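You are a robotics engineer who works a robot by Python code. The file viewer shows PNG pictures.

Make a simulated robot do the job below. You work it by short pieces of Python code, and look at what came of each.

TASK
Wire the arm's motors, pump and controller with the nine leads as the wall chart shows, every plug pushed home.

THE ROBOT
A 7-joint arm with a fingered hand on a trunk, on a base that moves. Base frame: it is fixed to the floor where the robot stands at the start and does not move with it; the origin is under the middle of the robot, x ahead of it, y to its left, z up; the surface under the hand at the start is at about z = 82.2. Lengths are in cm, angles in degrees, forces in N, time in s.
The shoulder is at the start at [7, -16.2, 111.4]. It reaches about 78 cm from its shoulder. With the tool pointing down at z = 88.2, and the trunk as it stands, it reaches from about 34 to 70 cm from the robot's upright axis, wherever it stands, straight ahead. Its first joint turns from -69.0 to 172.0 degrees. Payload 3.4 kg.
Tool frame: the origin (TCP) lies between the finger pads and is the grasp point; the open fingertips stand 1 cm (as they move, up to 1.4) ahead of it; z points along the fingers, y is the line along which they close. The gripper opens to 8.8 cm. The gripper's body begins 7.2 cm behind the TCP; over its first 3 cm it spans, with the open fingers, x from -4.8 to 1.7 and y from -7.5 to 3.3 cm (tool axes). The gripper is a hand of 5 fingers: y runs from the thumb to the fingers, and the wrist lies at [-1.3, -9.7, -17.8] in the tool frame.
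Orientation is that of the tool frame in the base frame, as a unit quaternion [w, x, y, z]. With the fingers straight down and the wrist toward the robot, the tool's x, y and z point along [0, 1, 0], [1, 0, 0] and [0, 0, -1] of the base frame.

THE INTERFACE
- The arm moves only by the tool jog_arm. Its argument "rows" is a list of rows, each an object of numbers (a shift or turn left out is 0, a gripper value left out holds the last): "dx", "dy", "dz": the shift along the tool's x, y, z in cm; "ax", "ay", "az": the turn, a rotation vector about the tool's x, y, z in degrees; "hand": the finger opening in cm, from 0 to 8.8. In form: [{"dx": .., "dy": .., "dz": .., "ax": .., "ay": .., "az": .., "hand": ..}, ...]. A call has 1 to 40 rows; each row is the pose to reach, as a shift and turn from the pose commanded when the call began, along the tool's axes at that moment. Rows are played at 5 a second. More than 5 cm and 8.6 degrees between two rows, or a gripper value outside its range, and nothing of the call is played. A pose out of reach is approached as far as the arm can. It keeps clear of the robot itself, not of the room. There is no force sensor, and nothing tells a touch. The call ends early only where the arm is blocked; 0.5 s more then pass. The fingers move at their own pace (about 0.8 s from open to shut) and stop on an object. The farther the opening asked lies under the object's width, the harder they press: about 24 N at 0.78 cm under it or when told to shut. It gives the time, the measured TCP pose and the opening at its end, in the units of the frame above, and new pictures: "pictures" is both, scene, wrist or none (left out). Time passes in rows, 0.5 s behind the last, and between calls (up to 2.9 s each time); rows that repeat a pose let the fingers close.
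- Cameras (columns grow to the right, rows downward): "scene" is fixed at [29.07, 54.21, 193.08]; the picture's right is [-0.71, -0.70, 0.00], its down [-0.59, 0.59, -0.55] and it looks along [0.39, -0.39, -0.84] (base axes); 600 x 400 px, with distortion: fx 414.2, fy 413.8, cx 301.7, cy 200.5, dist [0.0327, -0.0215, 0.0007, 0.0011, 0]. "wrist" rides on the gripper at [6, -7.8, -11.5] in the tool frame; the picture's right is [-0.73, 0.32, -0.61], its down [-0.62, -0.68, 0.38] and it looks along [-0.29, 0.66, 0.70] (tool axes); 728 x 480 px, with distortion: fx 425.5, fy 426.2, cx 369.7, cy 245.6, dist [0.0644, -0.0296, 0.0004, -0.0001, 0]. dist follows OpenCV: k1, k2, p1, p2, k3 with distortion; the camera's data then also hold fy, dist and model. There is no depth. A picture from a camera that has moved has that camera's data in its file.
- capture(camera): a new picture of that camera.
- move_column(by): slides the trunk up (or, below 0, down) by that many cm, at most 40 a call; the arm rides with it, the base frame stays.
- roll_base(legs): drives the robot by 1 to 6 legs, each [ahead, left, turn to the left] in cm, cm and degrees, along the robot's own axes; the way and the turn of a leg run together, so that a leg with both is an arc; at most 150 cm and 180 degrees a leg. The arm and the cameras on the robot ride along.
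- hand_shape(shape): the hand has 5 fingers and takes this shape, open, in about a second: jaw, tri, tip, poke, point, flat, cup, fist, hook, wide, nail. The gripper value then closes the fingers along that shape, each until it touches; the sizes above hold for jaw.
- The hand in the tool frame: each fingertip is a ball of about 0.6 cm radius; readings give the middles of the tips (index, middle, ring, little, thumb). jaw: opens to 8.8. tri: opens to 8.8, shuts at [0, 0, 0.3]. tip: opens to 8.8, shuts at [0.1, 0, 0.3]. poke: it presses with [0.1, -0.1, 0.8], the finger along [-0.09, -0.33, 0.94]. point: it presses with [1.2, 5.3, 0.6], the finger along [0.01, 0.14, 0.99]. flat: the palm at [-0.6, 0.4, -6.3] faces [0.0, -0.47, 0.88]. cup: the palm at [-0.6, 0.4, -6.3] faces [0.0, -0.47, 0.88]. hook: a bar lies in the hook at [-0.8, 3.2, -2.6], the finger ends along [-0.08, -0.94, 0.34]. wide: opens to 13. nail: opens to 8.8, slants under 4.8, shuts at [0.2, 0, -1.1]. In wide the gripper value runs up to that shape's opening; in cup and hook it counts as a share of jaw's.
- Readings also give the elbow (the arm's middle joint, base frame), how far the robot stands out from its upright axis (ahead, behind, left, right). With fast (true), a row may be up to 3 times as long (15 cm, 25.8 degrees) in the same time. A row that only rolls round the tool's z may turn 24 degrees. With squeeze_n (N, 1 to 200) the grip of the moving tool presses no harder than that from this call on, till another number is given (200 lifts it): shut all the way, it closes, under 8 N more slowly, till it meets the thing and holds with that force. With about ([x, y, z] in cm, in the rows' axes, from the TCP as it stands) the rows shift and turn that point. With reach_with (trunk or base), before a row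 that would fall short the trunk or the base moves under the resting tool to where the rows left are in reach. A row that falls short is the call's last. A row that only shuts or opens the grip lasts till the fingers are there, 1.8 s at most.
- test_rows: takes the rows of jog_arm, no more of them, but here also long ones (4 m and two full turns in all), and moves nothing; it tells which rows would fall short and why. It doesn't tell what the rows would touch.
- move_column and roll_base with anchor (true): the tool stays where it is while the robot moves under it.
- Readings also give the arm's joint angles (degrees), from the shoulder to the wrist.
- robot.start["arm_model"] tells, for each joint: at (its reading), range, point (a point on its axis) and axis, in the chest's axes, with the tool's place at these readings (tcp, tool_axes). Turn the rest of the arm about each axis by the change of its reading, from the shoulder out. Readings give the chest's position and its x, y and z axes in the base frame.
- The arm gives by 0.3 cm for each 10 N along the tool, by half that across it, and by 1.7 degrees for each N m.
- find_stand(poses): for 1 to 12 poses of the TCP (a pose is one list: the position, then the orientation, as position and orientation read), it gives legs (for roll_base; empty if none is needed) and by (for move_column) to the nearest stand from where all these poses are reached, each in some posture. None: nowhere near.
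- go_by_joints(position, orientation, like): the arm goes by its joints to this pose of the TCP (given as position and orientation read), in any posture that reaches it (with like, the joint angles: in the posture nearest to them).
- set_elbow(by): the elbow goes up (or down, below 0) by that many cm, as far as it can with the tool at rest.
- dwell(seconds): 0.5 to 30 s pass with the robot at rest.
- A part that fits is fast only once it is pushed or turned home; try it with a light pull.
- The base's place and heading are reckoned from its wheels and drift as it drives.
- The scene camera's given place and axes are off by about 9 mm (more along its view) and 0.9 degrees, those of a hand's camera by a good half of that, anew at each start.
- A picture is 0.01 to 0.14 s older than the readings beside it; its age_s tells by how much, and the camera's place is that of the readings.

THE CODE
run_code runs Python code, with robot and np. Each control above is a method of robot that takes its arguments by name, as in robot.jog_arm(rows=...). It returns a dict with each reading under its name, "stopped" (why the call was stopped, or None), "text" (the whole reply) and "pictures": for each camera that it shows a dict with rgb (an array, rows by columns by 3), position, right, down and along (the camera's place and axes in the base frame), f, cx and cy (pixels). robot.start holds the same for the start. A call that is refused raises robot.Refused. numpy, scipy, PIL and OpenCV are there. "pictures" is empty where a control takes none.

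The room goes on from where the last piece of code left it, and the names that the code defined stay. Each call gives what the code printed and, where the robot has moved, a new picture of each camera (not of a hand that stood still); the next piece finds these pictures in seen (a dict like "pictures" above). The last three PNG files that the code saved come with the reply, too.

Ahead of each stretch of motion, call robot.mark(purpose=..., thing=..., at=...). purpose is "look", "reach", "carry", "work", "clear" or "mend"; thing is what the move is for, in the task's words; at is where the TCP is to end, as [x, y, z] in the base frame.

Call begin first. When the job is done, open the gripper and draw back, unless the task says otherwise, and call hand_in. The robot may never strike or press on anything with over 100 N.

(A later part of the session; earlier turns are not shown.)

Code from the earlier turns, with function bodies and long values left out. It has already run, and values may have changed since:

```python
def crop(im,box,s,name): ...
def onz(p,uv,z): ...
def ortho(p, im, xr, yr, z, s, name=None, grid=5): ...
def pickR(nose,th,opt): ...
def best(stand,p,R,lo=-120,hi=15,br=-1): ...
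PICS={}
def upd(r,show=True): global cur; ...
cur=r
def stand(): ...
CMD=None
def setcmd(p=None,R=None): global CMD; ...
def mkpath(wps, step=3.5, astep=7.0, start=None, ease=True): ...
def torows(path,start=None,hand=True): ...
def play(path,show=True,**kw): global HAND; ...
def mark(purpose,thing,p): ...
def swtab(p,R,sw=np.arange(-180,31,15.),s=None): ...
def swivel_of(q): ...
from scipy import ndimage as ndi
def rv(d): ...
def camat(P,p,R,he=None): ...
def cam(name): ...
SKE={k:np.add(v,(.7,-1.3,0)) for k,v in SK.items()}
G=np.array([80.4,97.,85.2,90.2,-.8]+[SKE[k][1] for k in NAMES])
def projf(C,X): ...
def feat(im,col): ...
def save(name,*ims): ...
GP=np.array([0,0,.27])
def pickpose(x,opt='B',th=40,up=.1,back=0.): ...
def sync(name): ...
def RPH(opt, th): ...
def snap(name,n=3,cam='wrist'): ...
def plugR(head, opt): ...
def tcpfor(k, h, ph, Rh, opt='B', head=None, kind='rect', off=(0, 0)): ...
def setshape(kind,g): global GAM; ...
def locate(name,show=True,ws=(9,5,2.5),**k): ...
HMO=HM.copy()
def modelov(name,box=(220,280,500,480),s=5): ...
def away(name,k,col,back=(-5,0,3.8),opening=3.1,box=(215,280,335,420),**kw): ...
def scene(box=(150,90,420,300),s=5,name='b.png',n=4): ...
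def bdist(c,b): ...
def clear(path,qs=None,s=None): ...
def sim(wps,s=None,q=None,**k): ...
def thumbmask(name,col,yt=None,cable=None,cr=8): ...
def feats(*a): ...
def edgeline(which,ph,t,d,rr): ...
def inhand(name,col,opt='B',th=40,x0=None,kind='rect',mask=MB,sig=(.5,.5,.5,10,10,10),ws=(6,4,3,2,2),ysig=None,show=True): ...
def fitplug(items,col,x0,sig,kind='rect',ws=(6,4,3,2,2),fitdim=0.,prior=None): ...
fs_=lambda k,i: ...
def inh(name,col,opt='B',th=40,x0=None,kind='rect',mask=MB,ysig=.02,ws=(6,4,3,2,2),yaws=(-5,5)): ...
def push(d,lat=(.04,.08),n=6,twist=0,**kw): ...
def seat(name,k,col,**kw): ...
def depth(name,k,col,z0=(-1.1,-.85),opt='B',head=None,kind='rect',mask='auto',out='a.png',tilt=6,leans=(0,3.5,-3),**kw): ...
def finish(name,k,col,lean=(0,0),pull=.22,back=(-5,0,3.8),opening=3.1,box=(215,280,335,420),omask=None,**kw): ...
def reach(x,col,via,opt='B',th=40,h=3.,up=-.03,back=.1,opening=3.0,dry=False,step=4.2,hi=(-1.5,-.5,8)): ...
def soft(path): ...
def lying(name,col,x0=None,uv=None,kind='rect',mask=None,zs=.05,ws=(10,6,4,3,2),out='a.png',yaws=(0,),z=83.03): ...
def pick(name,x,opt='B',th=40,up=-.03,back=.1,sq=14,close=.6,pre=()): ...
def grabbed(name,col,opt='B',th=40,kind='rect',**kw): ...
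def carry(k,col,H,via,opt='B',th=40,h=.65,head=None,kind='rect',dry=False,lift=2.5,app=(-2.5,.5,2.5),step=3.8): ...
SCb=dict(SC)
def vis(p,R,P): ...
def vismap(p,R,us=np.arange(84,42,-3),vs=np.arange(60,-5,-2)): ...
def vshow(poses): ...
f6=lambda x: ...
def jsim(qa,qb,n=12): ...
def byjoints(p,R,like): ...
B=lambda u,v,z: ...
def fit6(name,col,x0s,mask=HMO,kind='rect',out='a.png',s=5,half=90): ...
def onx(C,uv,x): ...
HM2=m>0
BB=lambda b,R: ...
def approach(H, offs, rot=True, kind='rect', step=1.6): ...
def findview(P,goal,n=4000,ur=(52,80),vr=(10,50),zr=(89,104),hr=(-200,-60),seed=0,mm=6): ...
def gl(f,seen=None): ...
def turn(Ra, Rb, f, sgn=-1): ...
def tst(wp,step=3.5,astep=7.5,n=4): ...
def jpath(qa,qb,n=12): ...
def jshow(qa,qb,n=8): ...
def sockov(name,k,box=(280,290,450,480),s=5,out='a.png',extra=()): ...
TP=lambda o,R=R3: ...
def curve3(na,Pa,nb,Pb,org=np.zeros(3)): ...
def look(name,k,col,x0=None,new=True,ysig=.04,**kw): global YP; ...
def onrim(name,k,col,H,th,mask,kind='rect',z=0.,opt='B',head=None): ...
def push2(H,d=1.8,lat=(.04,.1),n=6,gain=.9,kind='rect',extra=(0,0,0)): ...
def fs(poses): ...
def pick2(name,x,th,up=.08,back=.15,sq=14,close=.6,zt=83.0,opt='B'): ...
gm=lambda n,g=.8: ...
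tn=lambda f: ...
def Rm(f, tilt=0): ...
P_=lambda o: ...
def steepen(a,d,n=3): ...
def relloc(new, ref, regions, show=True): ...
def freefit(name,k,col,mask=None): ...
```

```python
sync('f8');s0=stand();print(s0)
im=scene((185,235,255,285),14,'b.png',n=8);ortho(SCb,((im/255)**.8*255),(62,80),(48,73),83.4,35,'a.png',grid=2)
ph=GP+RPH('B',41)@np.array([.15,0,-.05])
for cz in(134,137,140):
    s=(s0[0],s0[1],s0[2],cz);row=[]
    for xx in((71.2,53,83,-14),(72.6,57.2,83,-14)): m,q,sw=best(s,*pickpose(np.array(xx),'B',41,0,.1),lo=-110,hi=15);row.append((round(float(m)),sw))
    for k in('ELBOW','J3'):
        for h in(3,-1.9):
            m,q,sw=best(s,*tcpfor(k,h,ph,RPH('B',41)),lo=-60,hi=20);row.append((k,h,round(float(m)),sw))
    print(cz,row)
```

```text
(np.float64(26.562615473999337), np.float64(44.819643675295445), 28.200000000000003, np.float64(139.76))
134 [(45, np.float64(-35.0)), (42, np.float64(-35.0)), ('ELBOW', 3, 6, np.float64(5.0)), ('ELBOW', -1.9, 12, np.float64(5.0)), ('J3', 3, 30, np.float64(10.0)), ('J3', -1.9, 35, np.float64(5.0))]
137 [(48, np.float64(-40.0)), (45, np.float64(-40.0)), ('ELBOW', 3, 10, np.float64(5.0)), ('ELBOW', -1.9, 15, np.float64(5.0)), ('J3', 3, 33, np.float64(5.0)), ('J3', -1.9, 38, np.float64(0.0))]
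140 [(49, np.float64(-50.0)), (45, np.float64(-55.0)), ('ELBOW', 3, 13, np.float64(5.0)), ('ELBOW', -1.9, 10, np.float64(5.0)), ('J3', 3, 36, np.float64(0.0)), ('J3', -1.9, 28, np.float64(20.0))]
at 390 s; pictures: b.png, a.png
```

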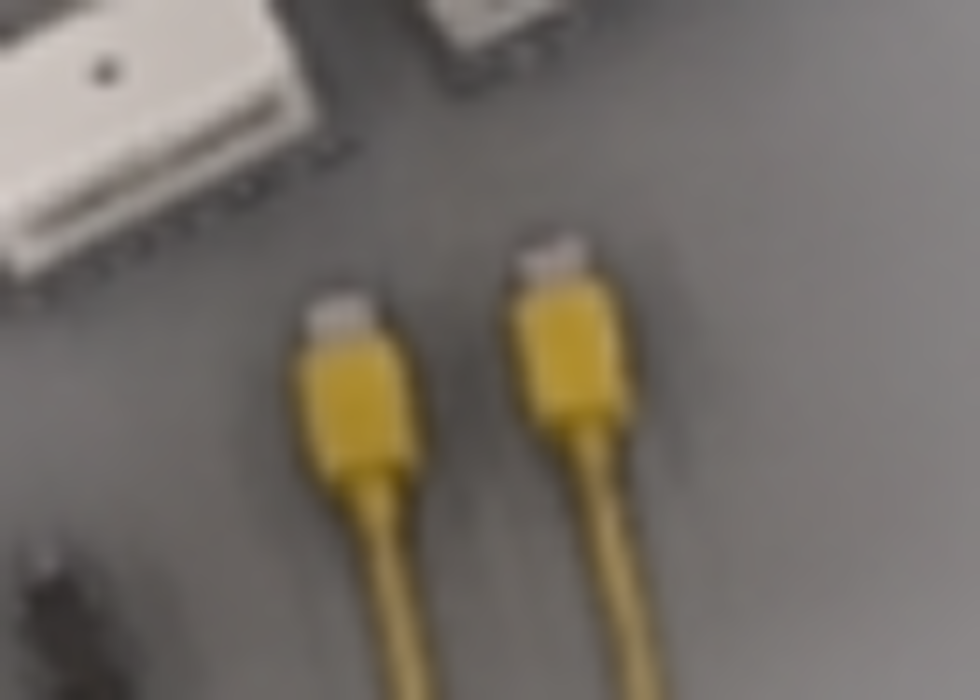

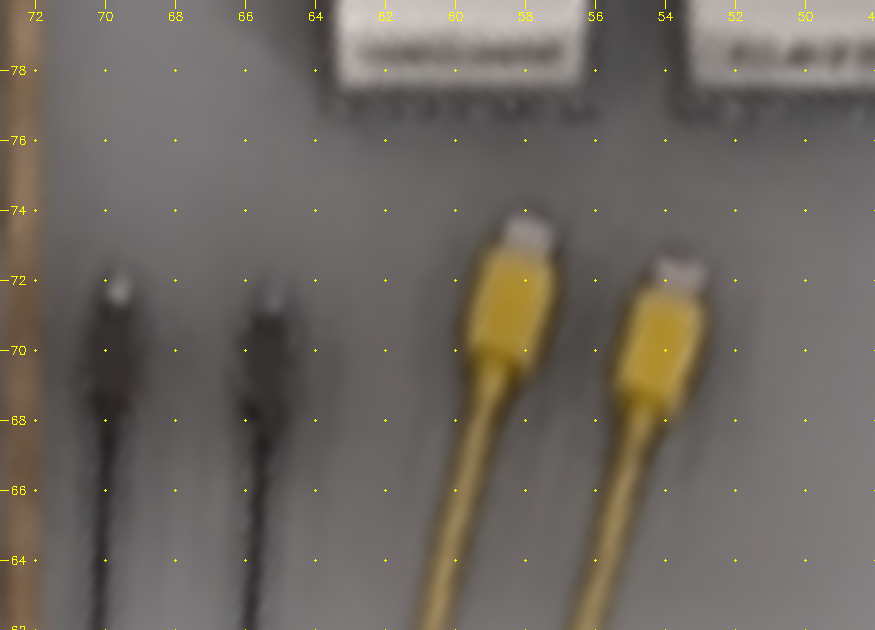

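```python
xy_=np.array([71.2,53.05,83.03,-15]);pg,Rg=pickpose(xy_,'B',41,0,.1)
for h in(5.5,10):
  for sw_ in(-60,-80,-95,-110):
    m,qh,sw=best(stand(),pg+[0,0,h],Rg,lo=sw_,hi=sw_+1);print(h,sw_,round(float(m)),qh.round(),P_(jpath(cur['joint angles'],qh,7)))
```

```text
5.5 -60 36 [ 10.  35. -60.  95. -28. -45.  24.] [(90.7, 15.0, 97.2), (94.2, 22.7, 99.8), (95.1, 30.6, 100.9), (93.8, 38.2, 100.5), (90.4, 44.7, 98.8), (85.2, 49.6, 95.9), (78.6, 52.5, 92.4), (70.9, 53.1, 88.7)]
5.5 -80 28 [ 27.  39. -85.  95. -28. -53.  43.] [(90.7, 15.0, 97.2), (95.8, 25.1, 101.5), (97.2, 35.4, 103.9), (95.4, 44.6, 104.2), (91.1, 51.6, 102.2), (85.0, 55.6, 98.5), (78.1, 56.1, 93.7), (70.9, 53.1, 88.7)]
5.5 -95 23 [  40.   39. -104.   95.  -26.  -58.   56.] [(90.7, 15.0, 97.2), (96.8, 27.6, 102.5), (98.1, 40.0, 105.9), (95.4, 50.5, 106.6), (90.1, 57.8, 104.4), (83.5, 60.8, 99.9), (76.9, 59.2, 94.2), (70.9, 53.1, 88.7)]
5.5 -110 18 [  52.   35. -122.   95.  -23.  -63.   68.] [(90.7, 15.0, 97.2), (97.5, 30.2, 103.2), (98.2, 44.9, 107.4), (94.3, 56.8, 108.5), (87.7, 64.1, 106.0), (80.7, 66.0, 100.7), (74.8, 62.1, 94.3), (70.9, 53.1, 88.7)]
10 -60 29 [ 11.  39. -58. 106. -21. -52.  18.] [(90.7, 15.0, 97.2), (94.4, 22.3, 100.9), (95.6, 30.2, 103.1), (94.3, 37.9, 103.5), (90.8, 44.5, 102.4), (85.5, 49.5, 99.9), (78.7, 52.5, 96.7), (70.9, 53.1, 93.2)]
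10 -80 23 [ 29.  44. -84. 106. -22. -58.  37.] [(90.7, 15.0, 97.2), (96.2, 25.0, 102.9), (97.8, 35.3, 106.7), (96.0, 44.7, 107.9), (91.6, 51.9, 106.5), (85.4, 55.9, 103.0), (78.3, 56.3, 98.2), (70.9, 53.1, 93.2)]
10 -95 18 [  44.   43. -104.  106.  -21.  -63.   51.] [(90.7, 15.0, 97.2), (97.4, 27.6, 104.2), (98.9, 40.3, 109.2), (96.1, 51.1, 110.9), (90.5, 58.5, 109.2), (83.8, 61.5, 104.8), (77.0, 59.6, 98.9), (70.9, 53.1, 93.2)]
10 -110 14 [  58.   38. -123.  106.  -19.  -67.   64.] [(90.7, 15.0, 97.2), (98.2, 30.4, 105.1), (99.0, 45.5, 111.0), (94.8, 57.7, 113.2), (87.9, 65.3, 111.2), (80.7, 67.0, 105.8), (74.8, 62.7, 99.0), (70.9, 53.1, 93.2)]
at 390 s; pictures: none, as the robot has not moved
```

```python
for sw_ in(-15,-30,-45):
    m,qh,sw=best(stand(),pg+[0,0,5.5],Rg,lo=sw_,hi=sw_+1);print(sw_,round(float(m)),qh.round(),P_(jpath(cur['joint angles'],qh,7)))
p,R=CMD
wp=[((85,20,99),pickR(-160,-35,'B')),((78,32,98),pickR(-110,-5,'B')),((72,45,94),pickR(-55,25,'B')),(pg+[0,-.5,6.5],pickR(-19,39,'B')),(pg+[0,0,5.5],Rg)]
tst(wp,4,8,4)
```

```text
-15 34 [-10.  11. -18.  95. -12. -32. -30.] [(90.7, 15.0, 97.2), (90.8, 20.9, 95.9), (89.7, 26.8, 94.2), (87.5, 32.4, 92.5), (84.4, 37.9, 91.0), (80.6, 43.1, 89.7), (76.1, 48.2, 88.9), (70.9, 53.1, 88.7)]
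-30 44 [ -6.  21. -30.  95. -21. -35.  -9.] [(90.7, 15.0, 97.2), (91.9, 21.0, 97.2), (91.5, 27.1, 96.4), (89.8, 33.2, 95.1), (86.7, 38.9, 93.5), (82.5, 44.2, 91.7), (77.3, 48.9, 90.1), (70.9, 53.1, 88.7)]
-45 41 [  1.  29. -44.  95. -26. -40.   9.] [(90.7, 15.0, 97.2), (93.0, 21.5, 98.5), (93.3, 28.4, 98.6), (91.9, 35.0, 97.8), (88.8, 41.1, 96.1), (84.1, 46.3, 93.8), (78.1, 50.3, 91.3), (70.9, 53.1, 88.7)]
sim: 27 rows worst 0.0 0.0 min margin 6.0 max step 7.0 end [ 24.  39. -80.  95. -28. -51.  40.] -77
clear: {}
every row is in reach
  best margins [34, 30, 24, 21, 17, 14, 12, 12, 17, 20, 24, 32, 38, 44]
   [  5.  15.  32.  79. -34. -49. 116.] -13
   [ -9.  23.  23.  99. -10. -63.  97.] -33
   [-15.  33.  11. 108.  -1. -68.  84.] -48
   [-11.  43.  -8. 113.   5. -74.  70.] -60
   [ -0.  46. -35. 115.  -6. -75.  59.] -64
   [ 13.  43. -58. 110. -13. -71.  46.] -66
   [ 21.  41. -74. 102. -22. -59.  40.] -72
at 390 s; pictures: scene, wrist
```

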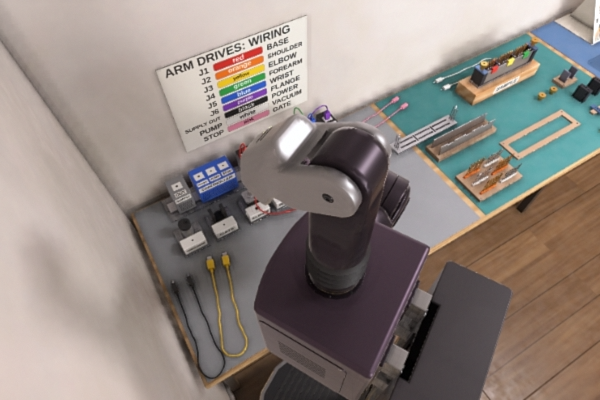

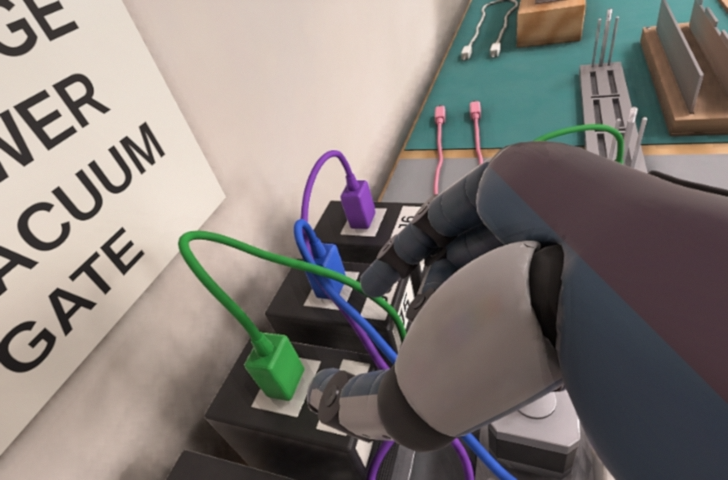

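```python
path=soft(mkpath(wp,4,8));X=SKE['J4']+np.array([[0,0,0],[0,0,3],[-1.3,1.3,0],[-1.3,-1.3,0]])
for i,(a,b,_) in enumerate(path[:16]):
    C=camat(PICS['o2fz'],a,b);v=X[0]-C['position'];print(i,a.round(1),vis(a,b,X).astype(int),(v/np.linalg.norm(v)).round(2),np.linalg.norm(v).round(),projf(C,X[:1]).round())
```

```text
0 [89.6 15.8 97.7] [1 1 1 1] [ 0.49 -0.38 -0.78] 23.0 [[273. 354.]]
1 [88.3 16.8 98.2] [1 1 1 1] [ 0.51 -0.39 -0.76] 25.0 [[266. 324.]]
2 [87.  17.9 98.6] [1 1 1 1] [ 0.53 -0.4  -0.75] 26.0 [[264. 293.]]
3 [85.8 19.1 98.9] [1 1 1 1] [ 0.54 -0.42 -0.73] 27.0 [[269. 261.]]
4 [84.8 20.3 99. ] [1 1 1 1] [ 0.55 -0.44 -0.71] 29.0 [[280. 230.]]
5 [83.8 21.6 99. ] [1 1 1 1] [ 0.57 -0.47 -0.68] 30.0 [[299. 208.]]
6 [82.8 23.  98.9] [1 1 1 1] [ 0.58 -0.5  -0.65] 31.0 [[323. 190.]]
7 [81.9 24.5 98.8] [1 1 1 1] [ 0.59 -0.53 -0.61] 32.0 [[351. 176.]]
8 [81.  26.2 98.7] [1 1 1 1] [ 0.59 -0.56 -0.58] 34.0 [[384. 170.]]
9 [80.1 27.8 98.5] [1 1 1 0] [ 0.6  -0.58 -0.55] 35.0 [[419. 170.]]
10 [79.2 29.6 98.3] [0 0 0 0] [ 0.6  -0.61 -0.52] 37.0 [[455. 178.]]
11 [78.3 31.3 98.1] [0 0 0 0] [ 0.61 -0.63 -0.49] 38.0 [[491. 193.]]
12 [77.4 33.1 97.8] [0 0 0 0] [ 0.62 -0.64 -0.45] 40.0 [[516. 224.]]
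13 [76.4 34.9 97.5] [0 0 0 0] [ 0.64 -0.65 -0.41] 42.0 [[532. 264.]]
14 [75.4 36.7 97. ] [0 0 0 0] [ 0.66 -0.66 -0.36] 44.0 [[544. 308.]]
15 [74.5 38.5 96.5] [0 0 0 0] [ 0.67 -0.67 -0.33] 46.0 [[551. 355.]]
at 390 s; pictures: none, as the robot has not moved
```

```python
mark('reach','yellow lead plug',pg)
wp[-1]=(pg+[0,0,5.2],Rg,3.0);play(soft(mkpath(wp,4,8)))
p,R=CMD;r=upd(robot.move_column(by=-2.1),True);setcmd(p-[0,0,2.1],R)
snap('y1');locate('y1');print(cur['joint angles']);x=lying('y1','yellow',xy_,mask=HM2,yaws=(0,-5,5),zs=.3)
```

```text
t 395.7 p [70.68 52.8  88.47] w 3.09 q [3.8, 31.3, -49.9, 95.1, -28.0, -41.8, 15.3] stop None
  err [-0.25 -0.32  0.04] [-0.23 -0.03  0.14]
t 396.6 p [70.71 52.88 86.41] w 3.17 q [4.4, 31.6, -50.9, 94.7, -28.4, -41.9, 16.5] stop None
[4.4, 31.6, -50.9, 94.7, -28.4, -41.9, 16.5]
y1 yellow [ 71.19  53.09  82.96 -15.51] (149, 0.155) [0.02 0.01 0.01 0.18] [(-16, (149, 0.155)), (-16, (149, 0.16)), (-16, (149, 0.159))]
at 397 s; pictures: scene, wrist, a.png
```

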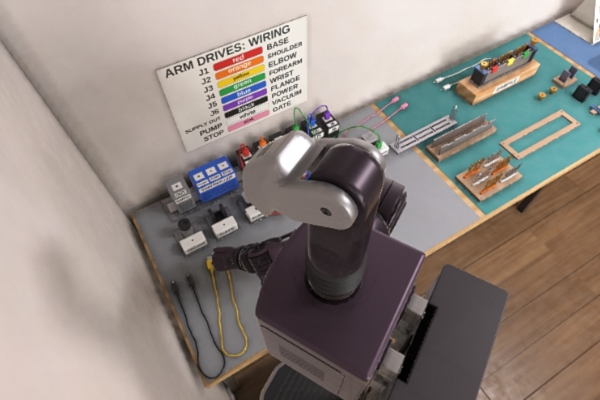

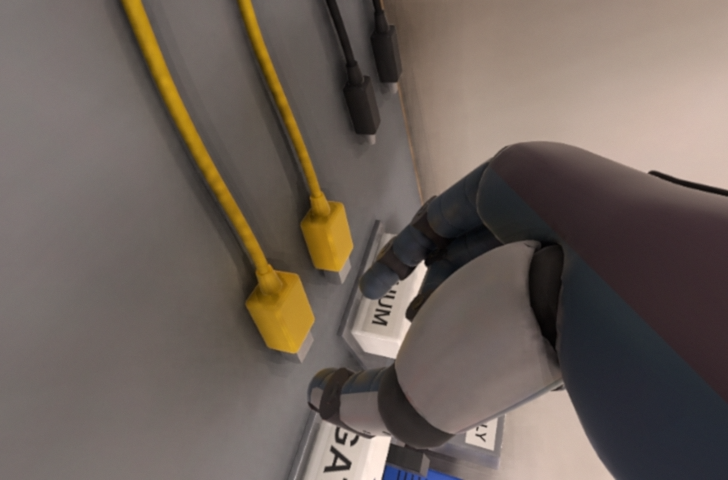

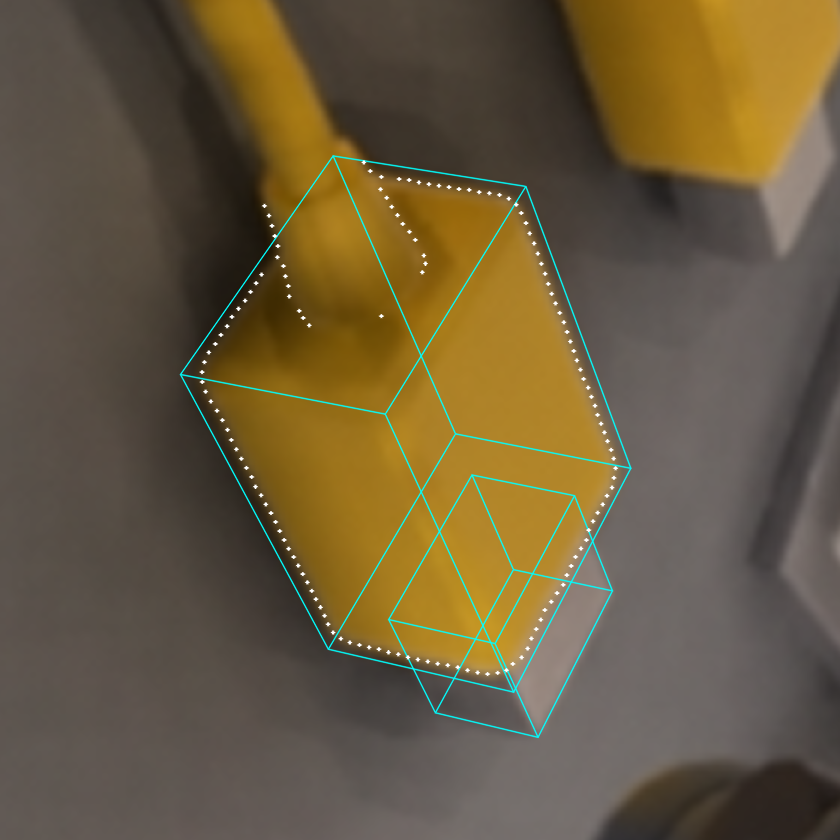

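```python
for th in(36,41,46,50):
    ph=GP+RPH('B',th)@np.array([.15,0,-.05]);row=[]
    for k in('ELBOW',):
        for h in(3.5,.5,-1.9):
            m,q,sw=best(stand(),*tcpfor(k,h,ph,RPH('B',th)),lo=-60,hi=30);row.append((h,round(float(m)),float(sw),q.round()))
    print(th,row)
ph=GP+RPH('B',44)@np.array([.15,0,-.05]);swtab(*tcpfor('ELBOW',.5,ph,RPH('B',44)),sw=np.arange(-45,46,10.))
```

```text
36 [(3.5, 13, 5.0, array([  0.,  -3.,   4.,  83., -65., -68., 152.])), (0.5, 13, 5.0, array([  2.,  -3.,   4.,  75., -68., -65., 159.])), (-1.9, 7, 5.0, array([  4.,  -3.,   4.,  67., -71., -63., 165.]))]
41 [(3.5, 10, 5.0, array([  1.,  -3.,   5.,  85., -61., -71., 145.])), (0.5, 14, 5.0, array([  3.,  -3.,   5.,  77., -63., -67., 151.])), (-1.9, 15, 5.0, array([  4.,  -3.,   5.,  69., -65., -65., 157.]))]
46 [(3.5, 7, 5.0, array([  3.,  -3.,   6.,  86., -57., -74., 138.])), (0.5, 11, 5.0, array([  4.,  -3.,   6.,  78., -59., -70., 144.])), (-1.9, 14, 5.0, array([  5.,  -3.,   6.,  71., -60., -67., 149.]))]
50 [(3.5, 4, 5.0, array([  4.,  -3.,   6.,  87., -54., -77., 133.])), (0.5, 8, 5.0, array([  5.,  -3.,   6.,  79., -56., -73., 139.])), (-1.9, 12, 5.0, array([  6.,  -2.,   7.,  72., -57., -69., 144.]))]
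-45.0 ez 110 [ 11.  25. -38.  78. -27. -92. 171.] -11 [153.  92.  -9.] -11
-35.0 ez 109 [  8.  20. -28.  78. -34. -89. 165.] -8 [146.  89. -15.] -8
-25.0 ez 108 [  5.  14. -19.  78. -41. -85. 160.] -4 [139.  85. -20.] -4
-15.0 ez 108 [  4.   9. -11.  78. -48. -80. 155.] 1 [132.  80. -25.] 1
-5.0 ez 107 [  3.   3.  -3.  78. -54. -75. 150.] 6 [126.  75. -30.] 6
5.0 ez 107 [  3.  -3.   6.  78. -60. -69. 147.] 12 [120.  69. -33.] 12
15.0 ez 108 [  4.  -9.  14.  78. -66. -63. 143.] 14 [114.  63. -37.] 14
25.0 ez 108 [  6. -14.  22.  78. -72. -56. 140.] 9 [108.  56. -40.] 9
35.0 ez 109 [  9. -19.  31.  78. -78. -50. 138.] 4 [102.  50. -42.] 4
45.0 ez 110 [ 13. -24.  41.  78. -85. -43. 137.] -1 [ 95.  43. -43.] -1
at 397 s; pictures: none, as the robot has not moved
```

```python
TH=41
ok=pick2('y1',x,TH,up=0,back=.15);YP=0;H=grabbed('y1g','yellow',th=TH);print(cur['joint angles'])
ps,Rs=tcpfor('ELBOW',.6,H[1],RPH('B',TH)@rv([0,H[0][4],0]));print(ps)
p,R=CMD
for lift in((0,-.3,4),(-1,-2,6)):
    wl=[(p+[0,0,2],R),(p+lift,R)];o=sim(wl,step=4,astep=8);ql=o[-1][0]
    for off in((-4,0,2),(-5,0,1)):
        h2=ps+off;m,qh,sw=best(stand(),h2,Rs,lo=15,hi=21);print(lift,off,round(float(m)),qh.round(),P_(jpath(ql,qh,7)))
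jshow(ql,qh,7)
```

```text
t 397.9 p [70.96 53.   83.22] w 3.17 q [3.9, 27.2, -49.2, 85.4, -34.7, -36.1, 20.6] stop None
  err [ 0.15 -0.16  0.02] [ 0.01 -0.18  0.  ]
t 399.1 p [70.97 53.   83.23] w 1.15 q [3.9, 27.2, -49.3, 85.4, -34.6, -36.1, 20.6] stop None
  tips [0.03, 1.27, 0.25] [0.03, -1.26, 0.2]
  shift [ 0.16 -0.15  0.03]
y1g inhand [ 0.2  -0.01 -0.1   1.41  1.09 -0.23] (98, 0.163) starts [(-0.1, 98, 0.173), (-0.2, 98, 0.163), (0.1, 98, 0.172)]
[3.9, 27.2, -49.3, 85.4, -34.6, -36.1, 20.6]
[80.38 37.58 89.14]
sim: 2 rows worst 0.0 0.0 min margin 36.7 max step 6.0 end [  7.  34. -54.  96. -28. -44.  19.] -55
clear: {}
(0, -0.3, 4) (-4, 0, 2) -90 [ -4. -10.   8.  90. -66. -67. 143.] [(70.8, 52.9, 87.2), (73.5, 54.6, 89.5), (76.1, 54.9, 91.6), (78.3, 53.7, 93.0), (79.9, 51.1, 93.7), (80.3, 47.4, 93.6), (79.3, 42.7, 92.7), (76.4, 37.7, 91.1)]
(0, -0.3, 4) (-5, 0, 1) -90 [ -6.  -9.   7.  89. -66. -67. 146.] [(70.8, 52.9, 87.2), (73.3, 54.5, 89.3), (75.7, 54.7, 91.1), (77.8, 53.6, 92.3), (79.1, 51.0, 92.8), (79.5, 47.3, 92.6), (78.3, 42.7, 91.6), (75.4, 37.7, 90.1)]
sim: 2 rows worst 0.0 0.0 min margin 33.6 max step 10.0 end [  4.  38. -54. 104. -26. -47.  19.] -58
clear: {}
(-1, -2, 6) (-4, 0, 2) -90 [ -4. -10.   8.  90. -66. -67. 143.] [(69.8, 51.2, 89.2), (73.0, 53.0, 91.4), (76.0, 53.4, 93.3), (78.4, 52.3, 94.5), (80.1, 49.9, 95.0), (80.5, 46.4, 94.5), (79.4, 42.1, 93.2), (76.4, 37.7, 91.1)]
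(-1, -2, 6) (-5, 0, 1) -90 [ -6.  -9.   7.  89. -66. -67. 146.] [(69.8, 51.2, 89.2), (72.8, 52.9, 91.1), (75.6, 53.2, 92.8), (77.9, 52.2, 93.8), (79.4, 49.8, 94.1), (79.7, 46.3, 93.5), (78.5, 42.1, 92.1), (75.4, 37.7, 90.1)]
[69.8 51.2 89.2] z [ 0.63 -0.18 -0.75] y [ 0.27  0.96 -0.  ]
[72.8 52.9 91.1] z [ 0.54 -0.14 -0.83] y [0.56 0.79 0.23]
[75.6 53.2 92.8] z [ 0.48 -0.06 -0.88] y [0.79 0.47 0.4 ]
[77.9 52.2 93.8] z [ 0.46  0.05 -0.89] y [0.88 0.06 0.46]
[79.4 49.8 94.1] z [ 0.49  0.14 -0.86] y [ 0.83 -0.36  0.42]
[79.7 46.3 93.5] z [ 0.57  0.18 -0.8 ] y [ 0.64 -0.71  0.3 ]
[78.5 42.1 92.1] z [ 0.67  0.13 -0.73] y [ 0.34 -0.93  0.15]
[75.4 37.7 90.1] z [ 0.74 -0.01 -0.67] y [-0.01 -1.   -0.  ]
clear: {}
at 399 s; pictures: scene, wrist, b.png
```

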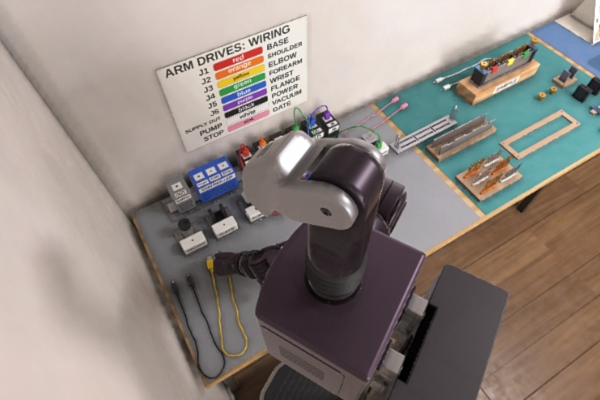

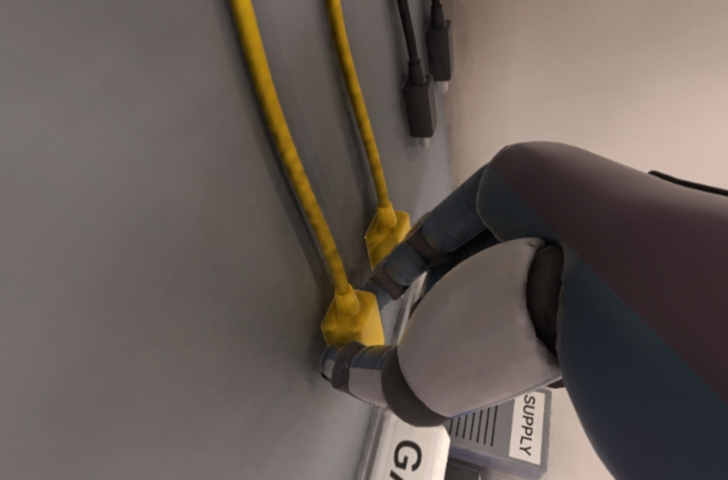

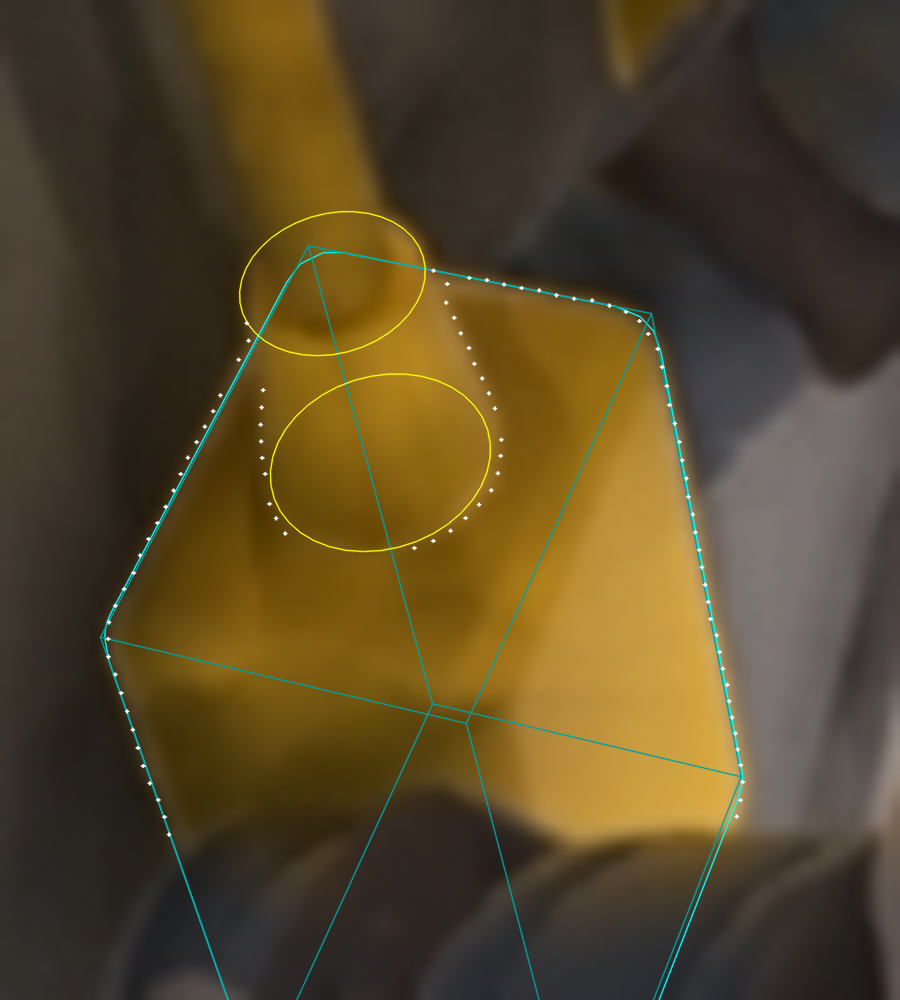

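```python
mark('carry','yellow lead plug to ELBOW',ps)
play(mkpath([(p+[0,0,2],R),(p+[-.3,-.5,4.5],R)],4,8))
h2=ps+[-3.5,0,1.7];m,qh,sw=best(stand(),h2,Rs,lo=10,hi=11);print(qh.round(),P_(jpath(cur['joint angles'],qh,7)))
byjoints(h2,Rs,qh);snap('y2');locate('y2');crop(gm('y2',.7),(290,240,420,400),7,'b.png');print(swivel_of(np.array(cur['joint angles'])))
```

```text
t 400.7 p [70.8  52.72 87.57] w 1.14 q [3.7, 32.6, -49.9, 97.9, -26.8, -43.4, 15.0] stop None
  err [ 0.29  0.07 -0.13] [ 0.12 -0.07  0.03]
[ -4.  -6.   5.  89. -63. -70. 145.] [(70.6, 52.7, 87.6), (73.3, 53.5, 89.4), (75.8, 53.3, 90.8), (77.9, 52.0, 91.9), (79.4, 49.6, 92.5), (79.9, 46.2, 92.5), (79.2, 42.1, 91.9), (76.9, 37.7, 90.8)]
t 403.7 p [76.87 37.5  90.7 ] w 1.13 q [-4.1, 0.6, -3.1, 89.7, -57.4, -77.3, 148.6] stop None
  err [-0.01 -0.08 -0.14] 0.09418189834074839
  y2 293 med 0.18 [ 0.1   0.1   0.03  0.03 -0.04  0.04] +- [0.02 0.01 0.02]
-0.777111596105044
at 404 s; pictures: scene, wrist, b.png
```

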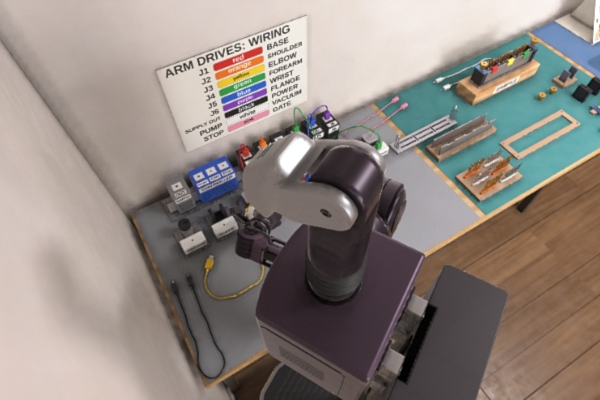

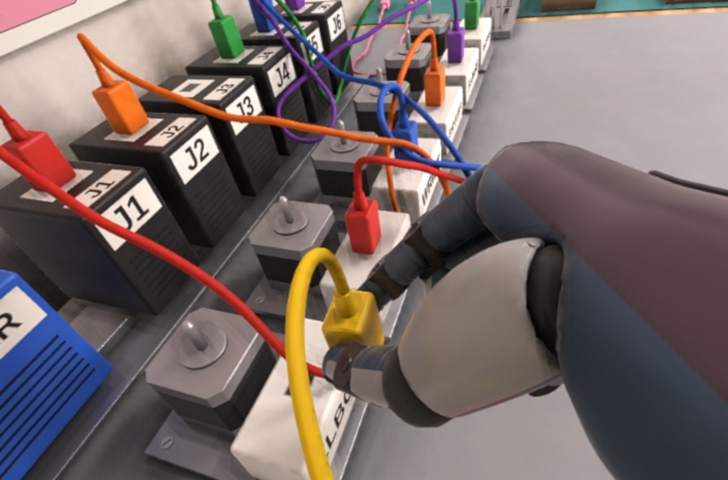

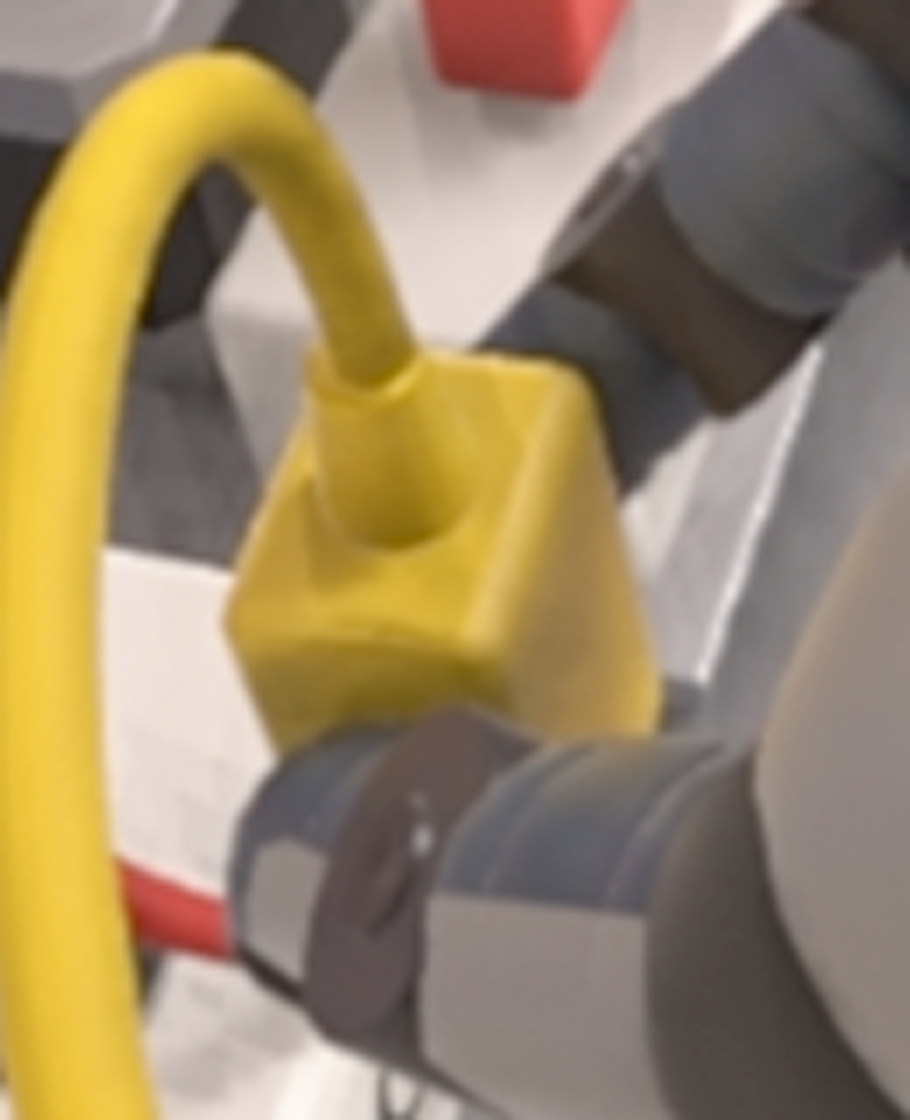

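```python
sockov('y2','ELBOW',box=(220,290,380,470),s=6,out='c.png')
H=look('y2','ELBOW','yellow',H[0],th=TH,g=1.,new=False,cable=[(322,256),(300,280),(295,340),(305,420)],cr=12)
C=cam('y2')
for uv in((260,326),(283,352),(310,369),(322,374)): print(uv,[(onz(C,uv,z)-SKE['ELBOW']).round(2) for z in(85.9,86.5,87.2)])
im=scene((225,185,290,250),15,'b.png',n=8)
```

```text
y2 inhand [ 0.28  0.01 -0.11 -3.12 -0.93  0.35] (122, 0.406) starts [(0.4, 121, 0.44), (0.3, 122, 0.406), (0.5, 121, 0.452)]
  tip-socket [-3.48 -0.08  2.19] tilt [-0.16  2.02  3.19]
  yt 345 tcp-cmd [ 0.11 -0.05 -0.04] fingers [-3.37 -1.22  4.89] [-3.55  1.21  5.03] chest [0.0004, -0.0013]
(260, 326) [array([ 3.24, -2.2 ,  0.24]), array([ 2.83, -1.85,  0.84]), array([ 2.35, -1.44,  1.54])]
(283, 352) [array([ 1.37, -1.1 ,  0.24]), array([ 1.03, -0.79,  0.84]), array([ 0.62, -0.43,  1.54])]
(310, 369) [array([-0.28, -0.58,  0.24]), array([-0.56, -0.29,  0.84]), array([-0.9 ,  0.05,  1.54])]
(322, 374) [array([-0.92, -0.48,  0.24]), array([-1.18, -0.2 ,  0.84]), array([-1.49,  0.14,  1.54])]
at 404 s; pictures: c.png, a.png, b.png
```

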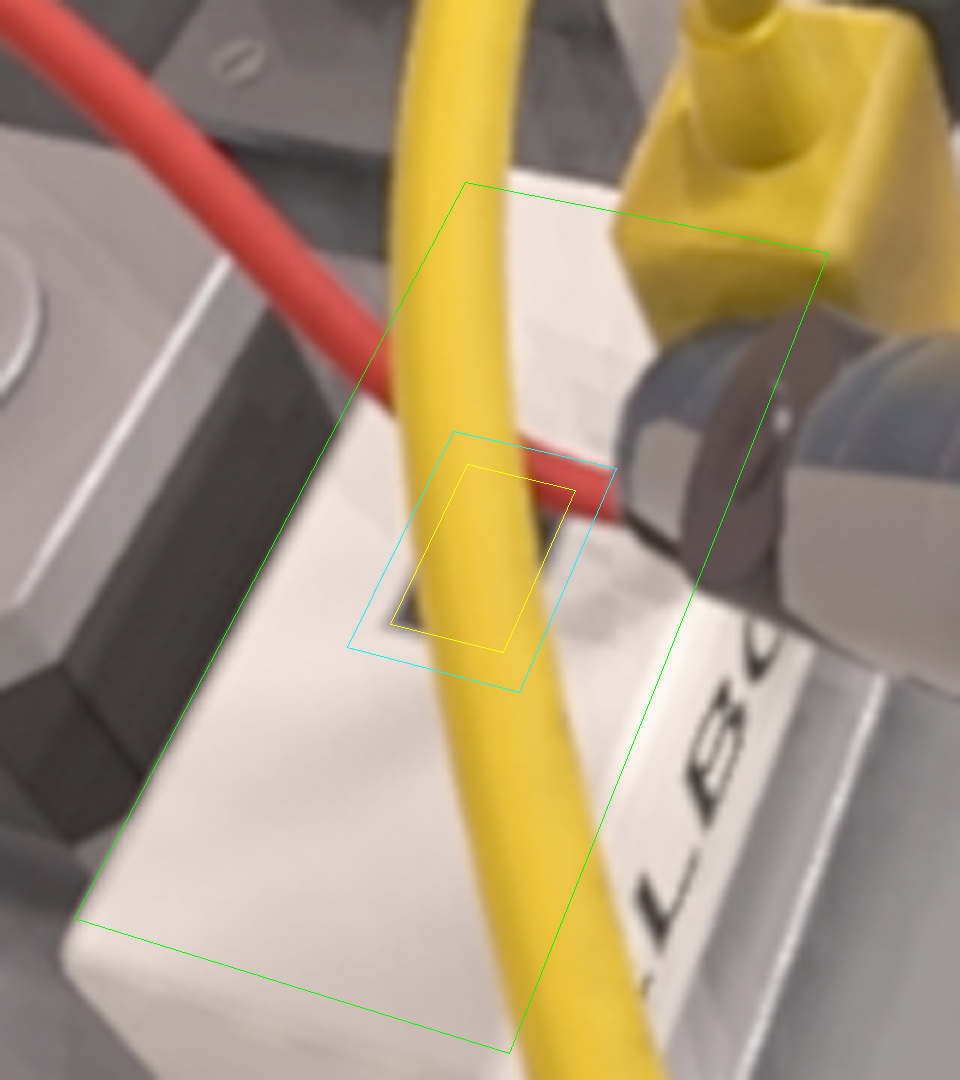

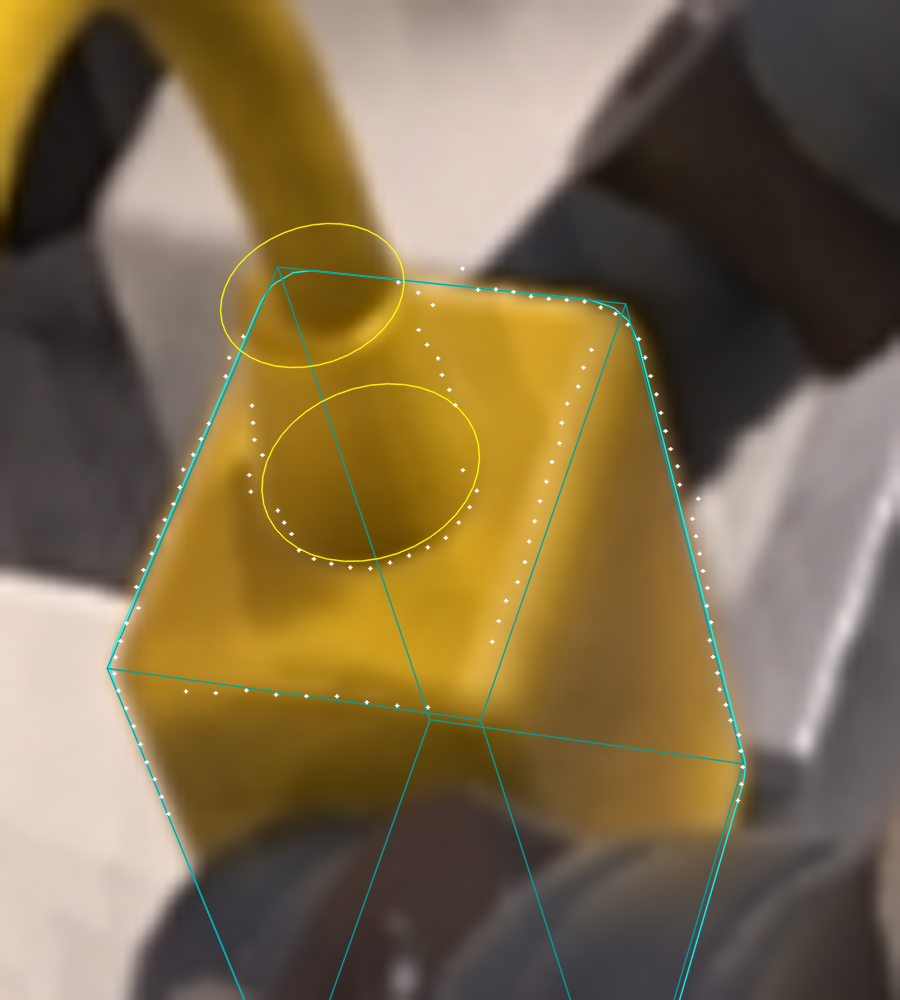

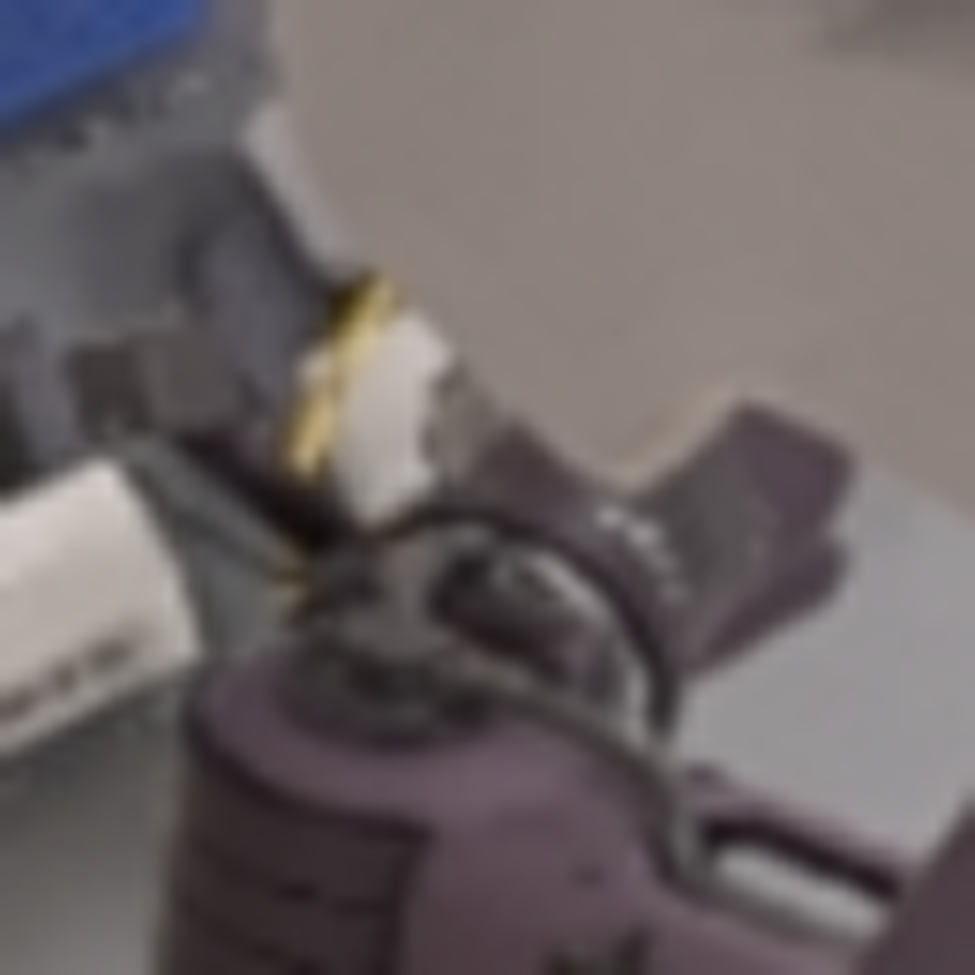

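```python
p,R=CMD;tp=H[1]+H[2][:,0]*2.495;t0=p+R@tp-H[3]
e=-H[4]*[.5,1,.5];R2=rv(e)@R
wp=[(t0+np.array(o)-R2@tp,R2) for o in((-2.6,1.8,1.9),(-1.0,2.5,1.2))]
t=robot.test_rows(rows=torows(mkpath(wp+[(t0+np.array([0,2.3,.3])-R2@tp,R2),(t0+np.array([0,0,.3])-R2@tp,R2)],1.5,5),hand=False))['text'].split('\n')[0];print(t)
if t.startswith('every'):
    play(soft(mkpath(wp,1.6,5)));snap('y3');locate('y3');sockov('y3','ELBOW',box=(220,240,400,440),s=5,out='c.png');print(cur['joint angles'])
```

```text
every row is in reach
t 404.9 p [79.2  40.25 89.85] w 1.13 q [2.9, -1.3, -3.8, 78.6, -61.2, -76.3, 154.9] stop None
  err [-0.05  0.09  0.02] [-0.09  0.07  0.31]
  y3 249 med 0.18 [ 0.05 -0.02 -0.03  0.06 -0.    0.02] +- [0.02 0.01 0.02]
[2.9, -1.3, -3.8, 78.6, -61.2, -76.3, 154.9]
at 405 s; pictures: scene, wrist, c.png
```

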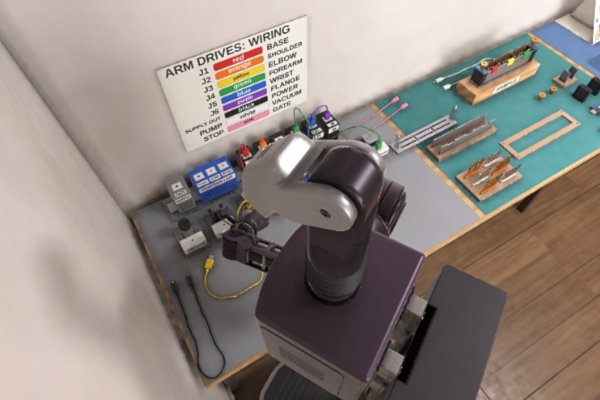

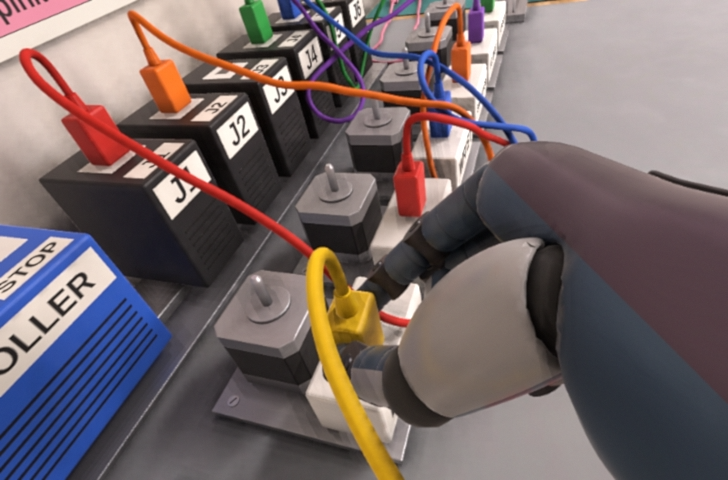

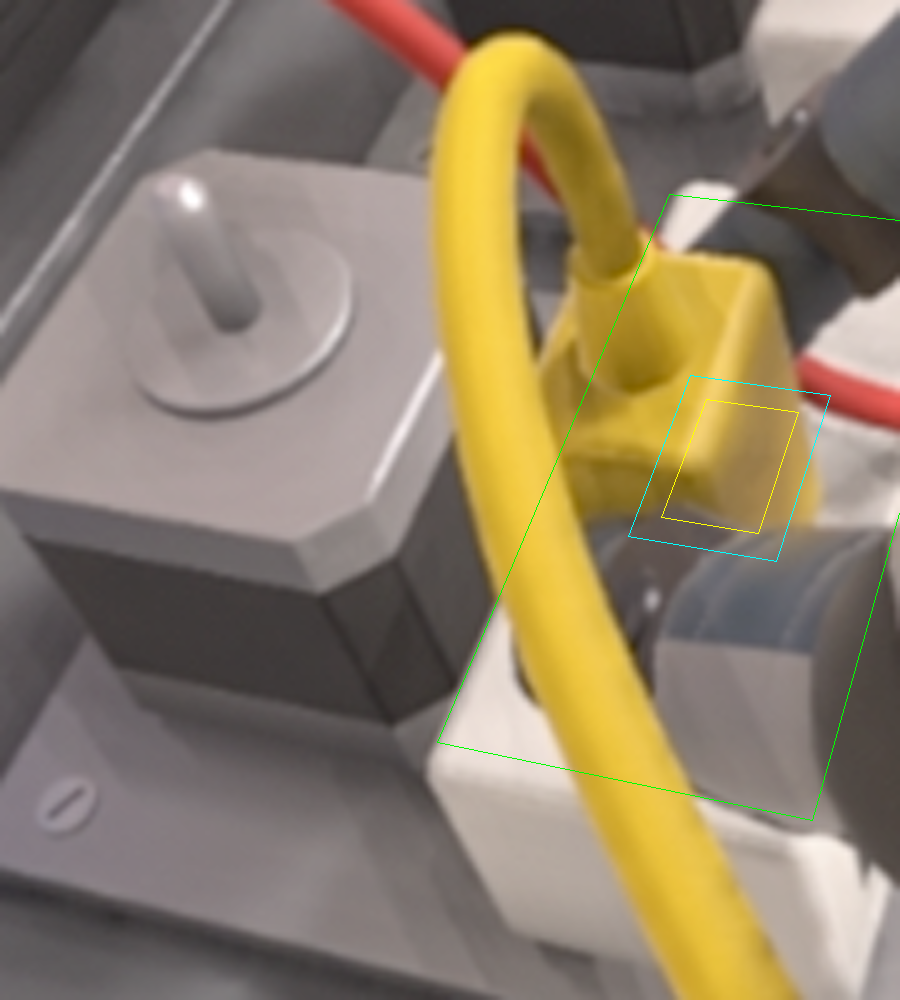

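```python
def cline(name,col,xs,yr):
    F=ndi.gaussian_filter(feat(PICS[name]['rgb'],col).astype(float),1);im=PICS[name]['rgb'].astype(float);Rr=ndi.gaussian_filter((im[...,0]-im[...,1])/(im[...,0]+30),.7);o=[]
    for x_,y_ in zip(xs,yr):
        c=Rr[y_-11:y_+12,x_];w=(c-.3).clip(0);o.append((x_,y_-11+(w*np.arange(23)).sum()/max(w.sum(),1e-6),round(float((c>.35).sum()))))
    return o
La=cline('y2','red',[200,220,240,260,275,283,310,315,320],[275,290,307,326,343,352,369,371,373]);print([(a,round(b,1),c) for a,b,c in La])
Lb=cline('y3','red',[230,250,270,290,303,386,392,398,404],[199,212,224,238,249,317,320,322,323]);print([(a,round(b,1),c) for a,b,c in Lb])
Pb=[(a,b) for a,b,c in Lb[:5]]+[(328,271),(351,290),(368,305)]+[(a,b) for a,b,c in Lb[5:]]+[(420,326)]
curve3('y2',[(a,round(b,1)) for a,b,c in La],'y3',Pb,SKE['ELBOW'])
C=cam('y3')
for a,b,c in Lb[5:]: print((a,round(b)),[(onz(C,(a,b),z)-SKE['ELBOW']).round(2) for z in(85.9,86.5,87.2)])
```

```text
[(200, np.float64(275.0), 15), (220, np.float64(289.6), 15), (240, np.float64(306.5), 16), (260, np.float64(326.5), 17), (275, np.float64(342.9), 16), (283, np.float64(350.0), 14), (310, np.float64(369.1), 11), (315, np.float64(370.6), 10), (320, np.float64(372.1), 9)]
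[(230, np.float64(199.3), 15), (250, np.float64(211.3), 15), (270, np.float64(223.4), 13), (290, np.float64(237.6), 13), (303, np.float64(247.7), 14), (386, np.float64(317.6), 9), (392, np.float64(319.7), 9), (398, np.float64(321.3), 8), (404, np.float64(322.4), 8)]
(200, np.float64(275.0)) [ 3.4 -0.9  5.4] 0.3 d at 85.9/87/88 [27.4 23.1 18.7]
(220, np.float64(289.6)) [ 2.6 -0.7  4.9] 0.4 d at 85.9/87/88 [24.5 20.  15.3]
(240, np.float64(306.5)) [ 1.8 -0.5  4.2] 0.3 d at 85.9/87/88 [20.9 16.1 11.2]
(260, np.float64(326.5)) [ 1.  -0.3  3.5] 0.1 d at 85.9/87/88 [17.4 12.4  7.2]
(275, np.float64(342.9)) [0.1 0.2 3.3] 0.3 d at 85.9/87/88 [16.7 11.5  6.1]
(283, np.float64(350.0)) [-0.2  0.3  3. ] 0.1 d at 85.9/87/88 [15.2  9.9  4.4]
(310, np.float64(369.1)) [-1.   0.2  1.8] 0.3 d at 85.9/87/88 [8.4 2.9 2.8]
(315, np.float64(370.6)) [-1.1  0.   1.4] 0.3 d at 85.9/87/88 [6.3 0.8 4.9]
(320, np.float64(372.1)) [-1.2 -0.1  1.2] 0.2 d at 85.9/87/88 [4.4 0.7 6. ]
(386, 318) [array([-0.79, -0.78,  0.24]), array([-0.99, -0.36,  0.84]), array([-1.24,  0.14,  1.54])]
(392, 320) [array([-1.09, -0.72,  0.24]), array([-1.29, -0.29,  0.84]), array([-1.51,  0.2 ,  1.54])]
(398, 321) [array([-1.39, -0.67,  0.24]), array([-1.57, -0.25,  0.84]), array([-1.78,  0.24,  1.54])]
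(404, 322) [array([-1.67, -0.66,  0.24]), array([-1.84, -0.24,  0.84]), array([-2.04,  0.25,  1.54])]
at 405 s; pictures: none, as the robot has not moved
```

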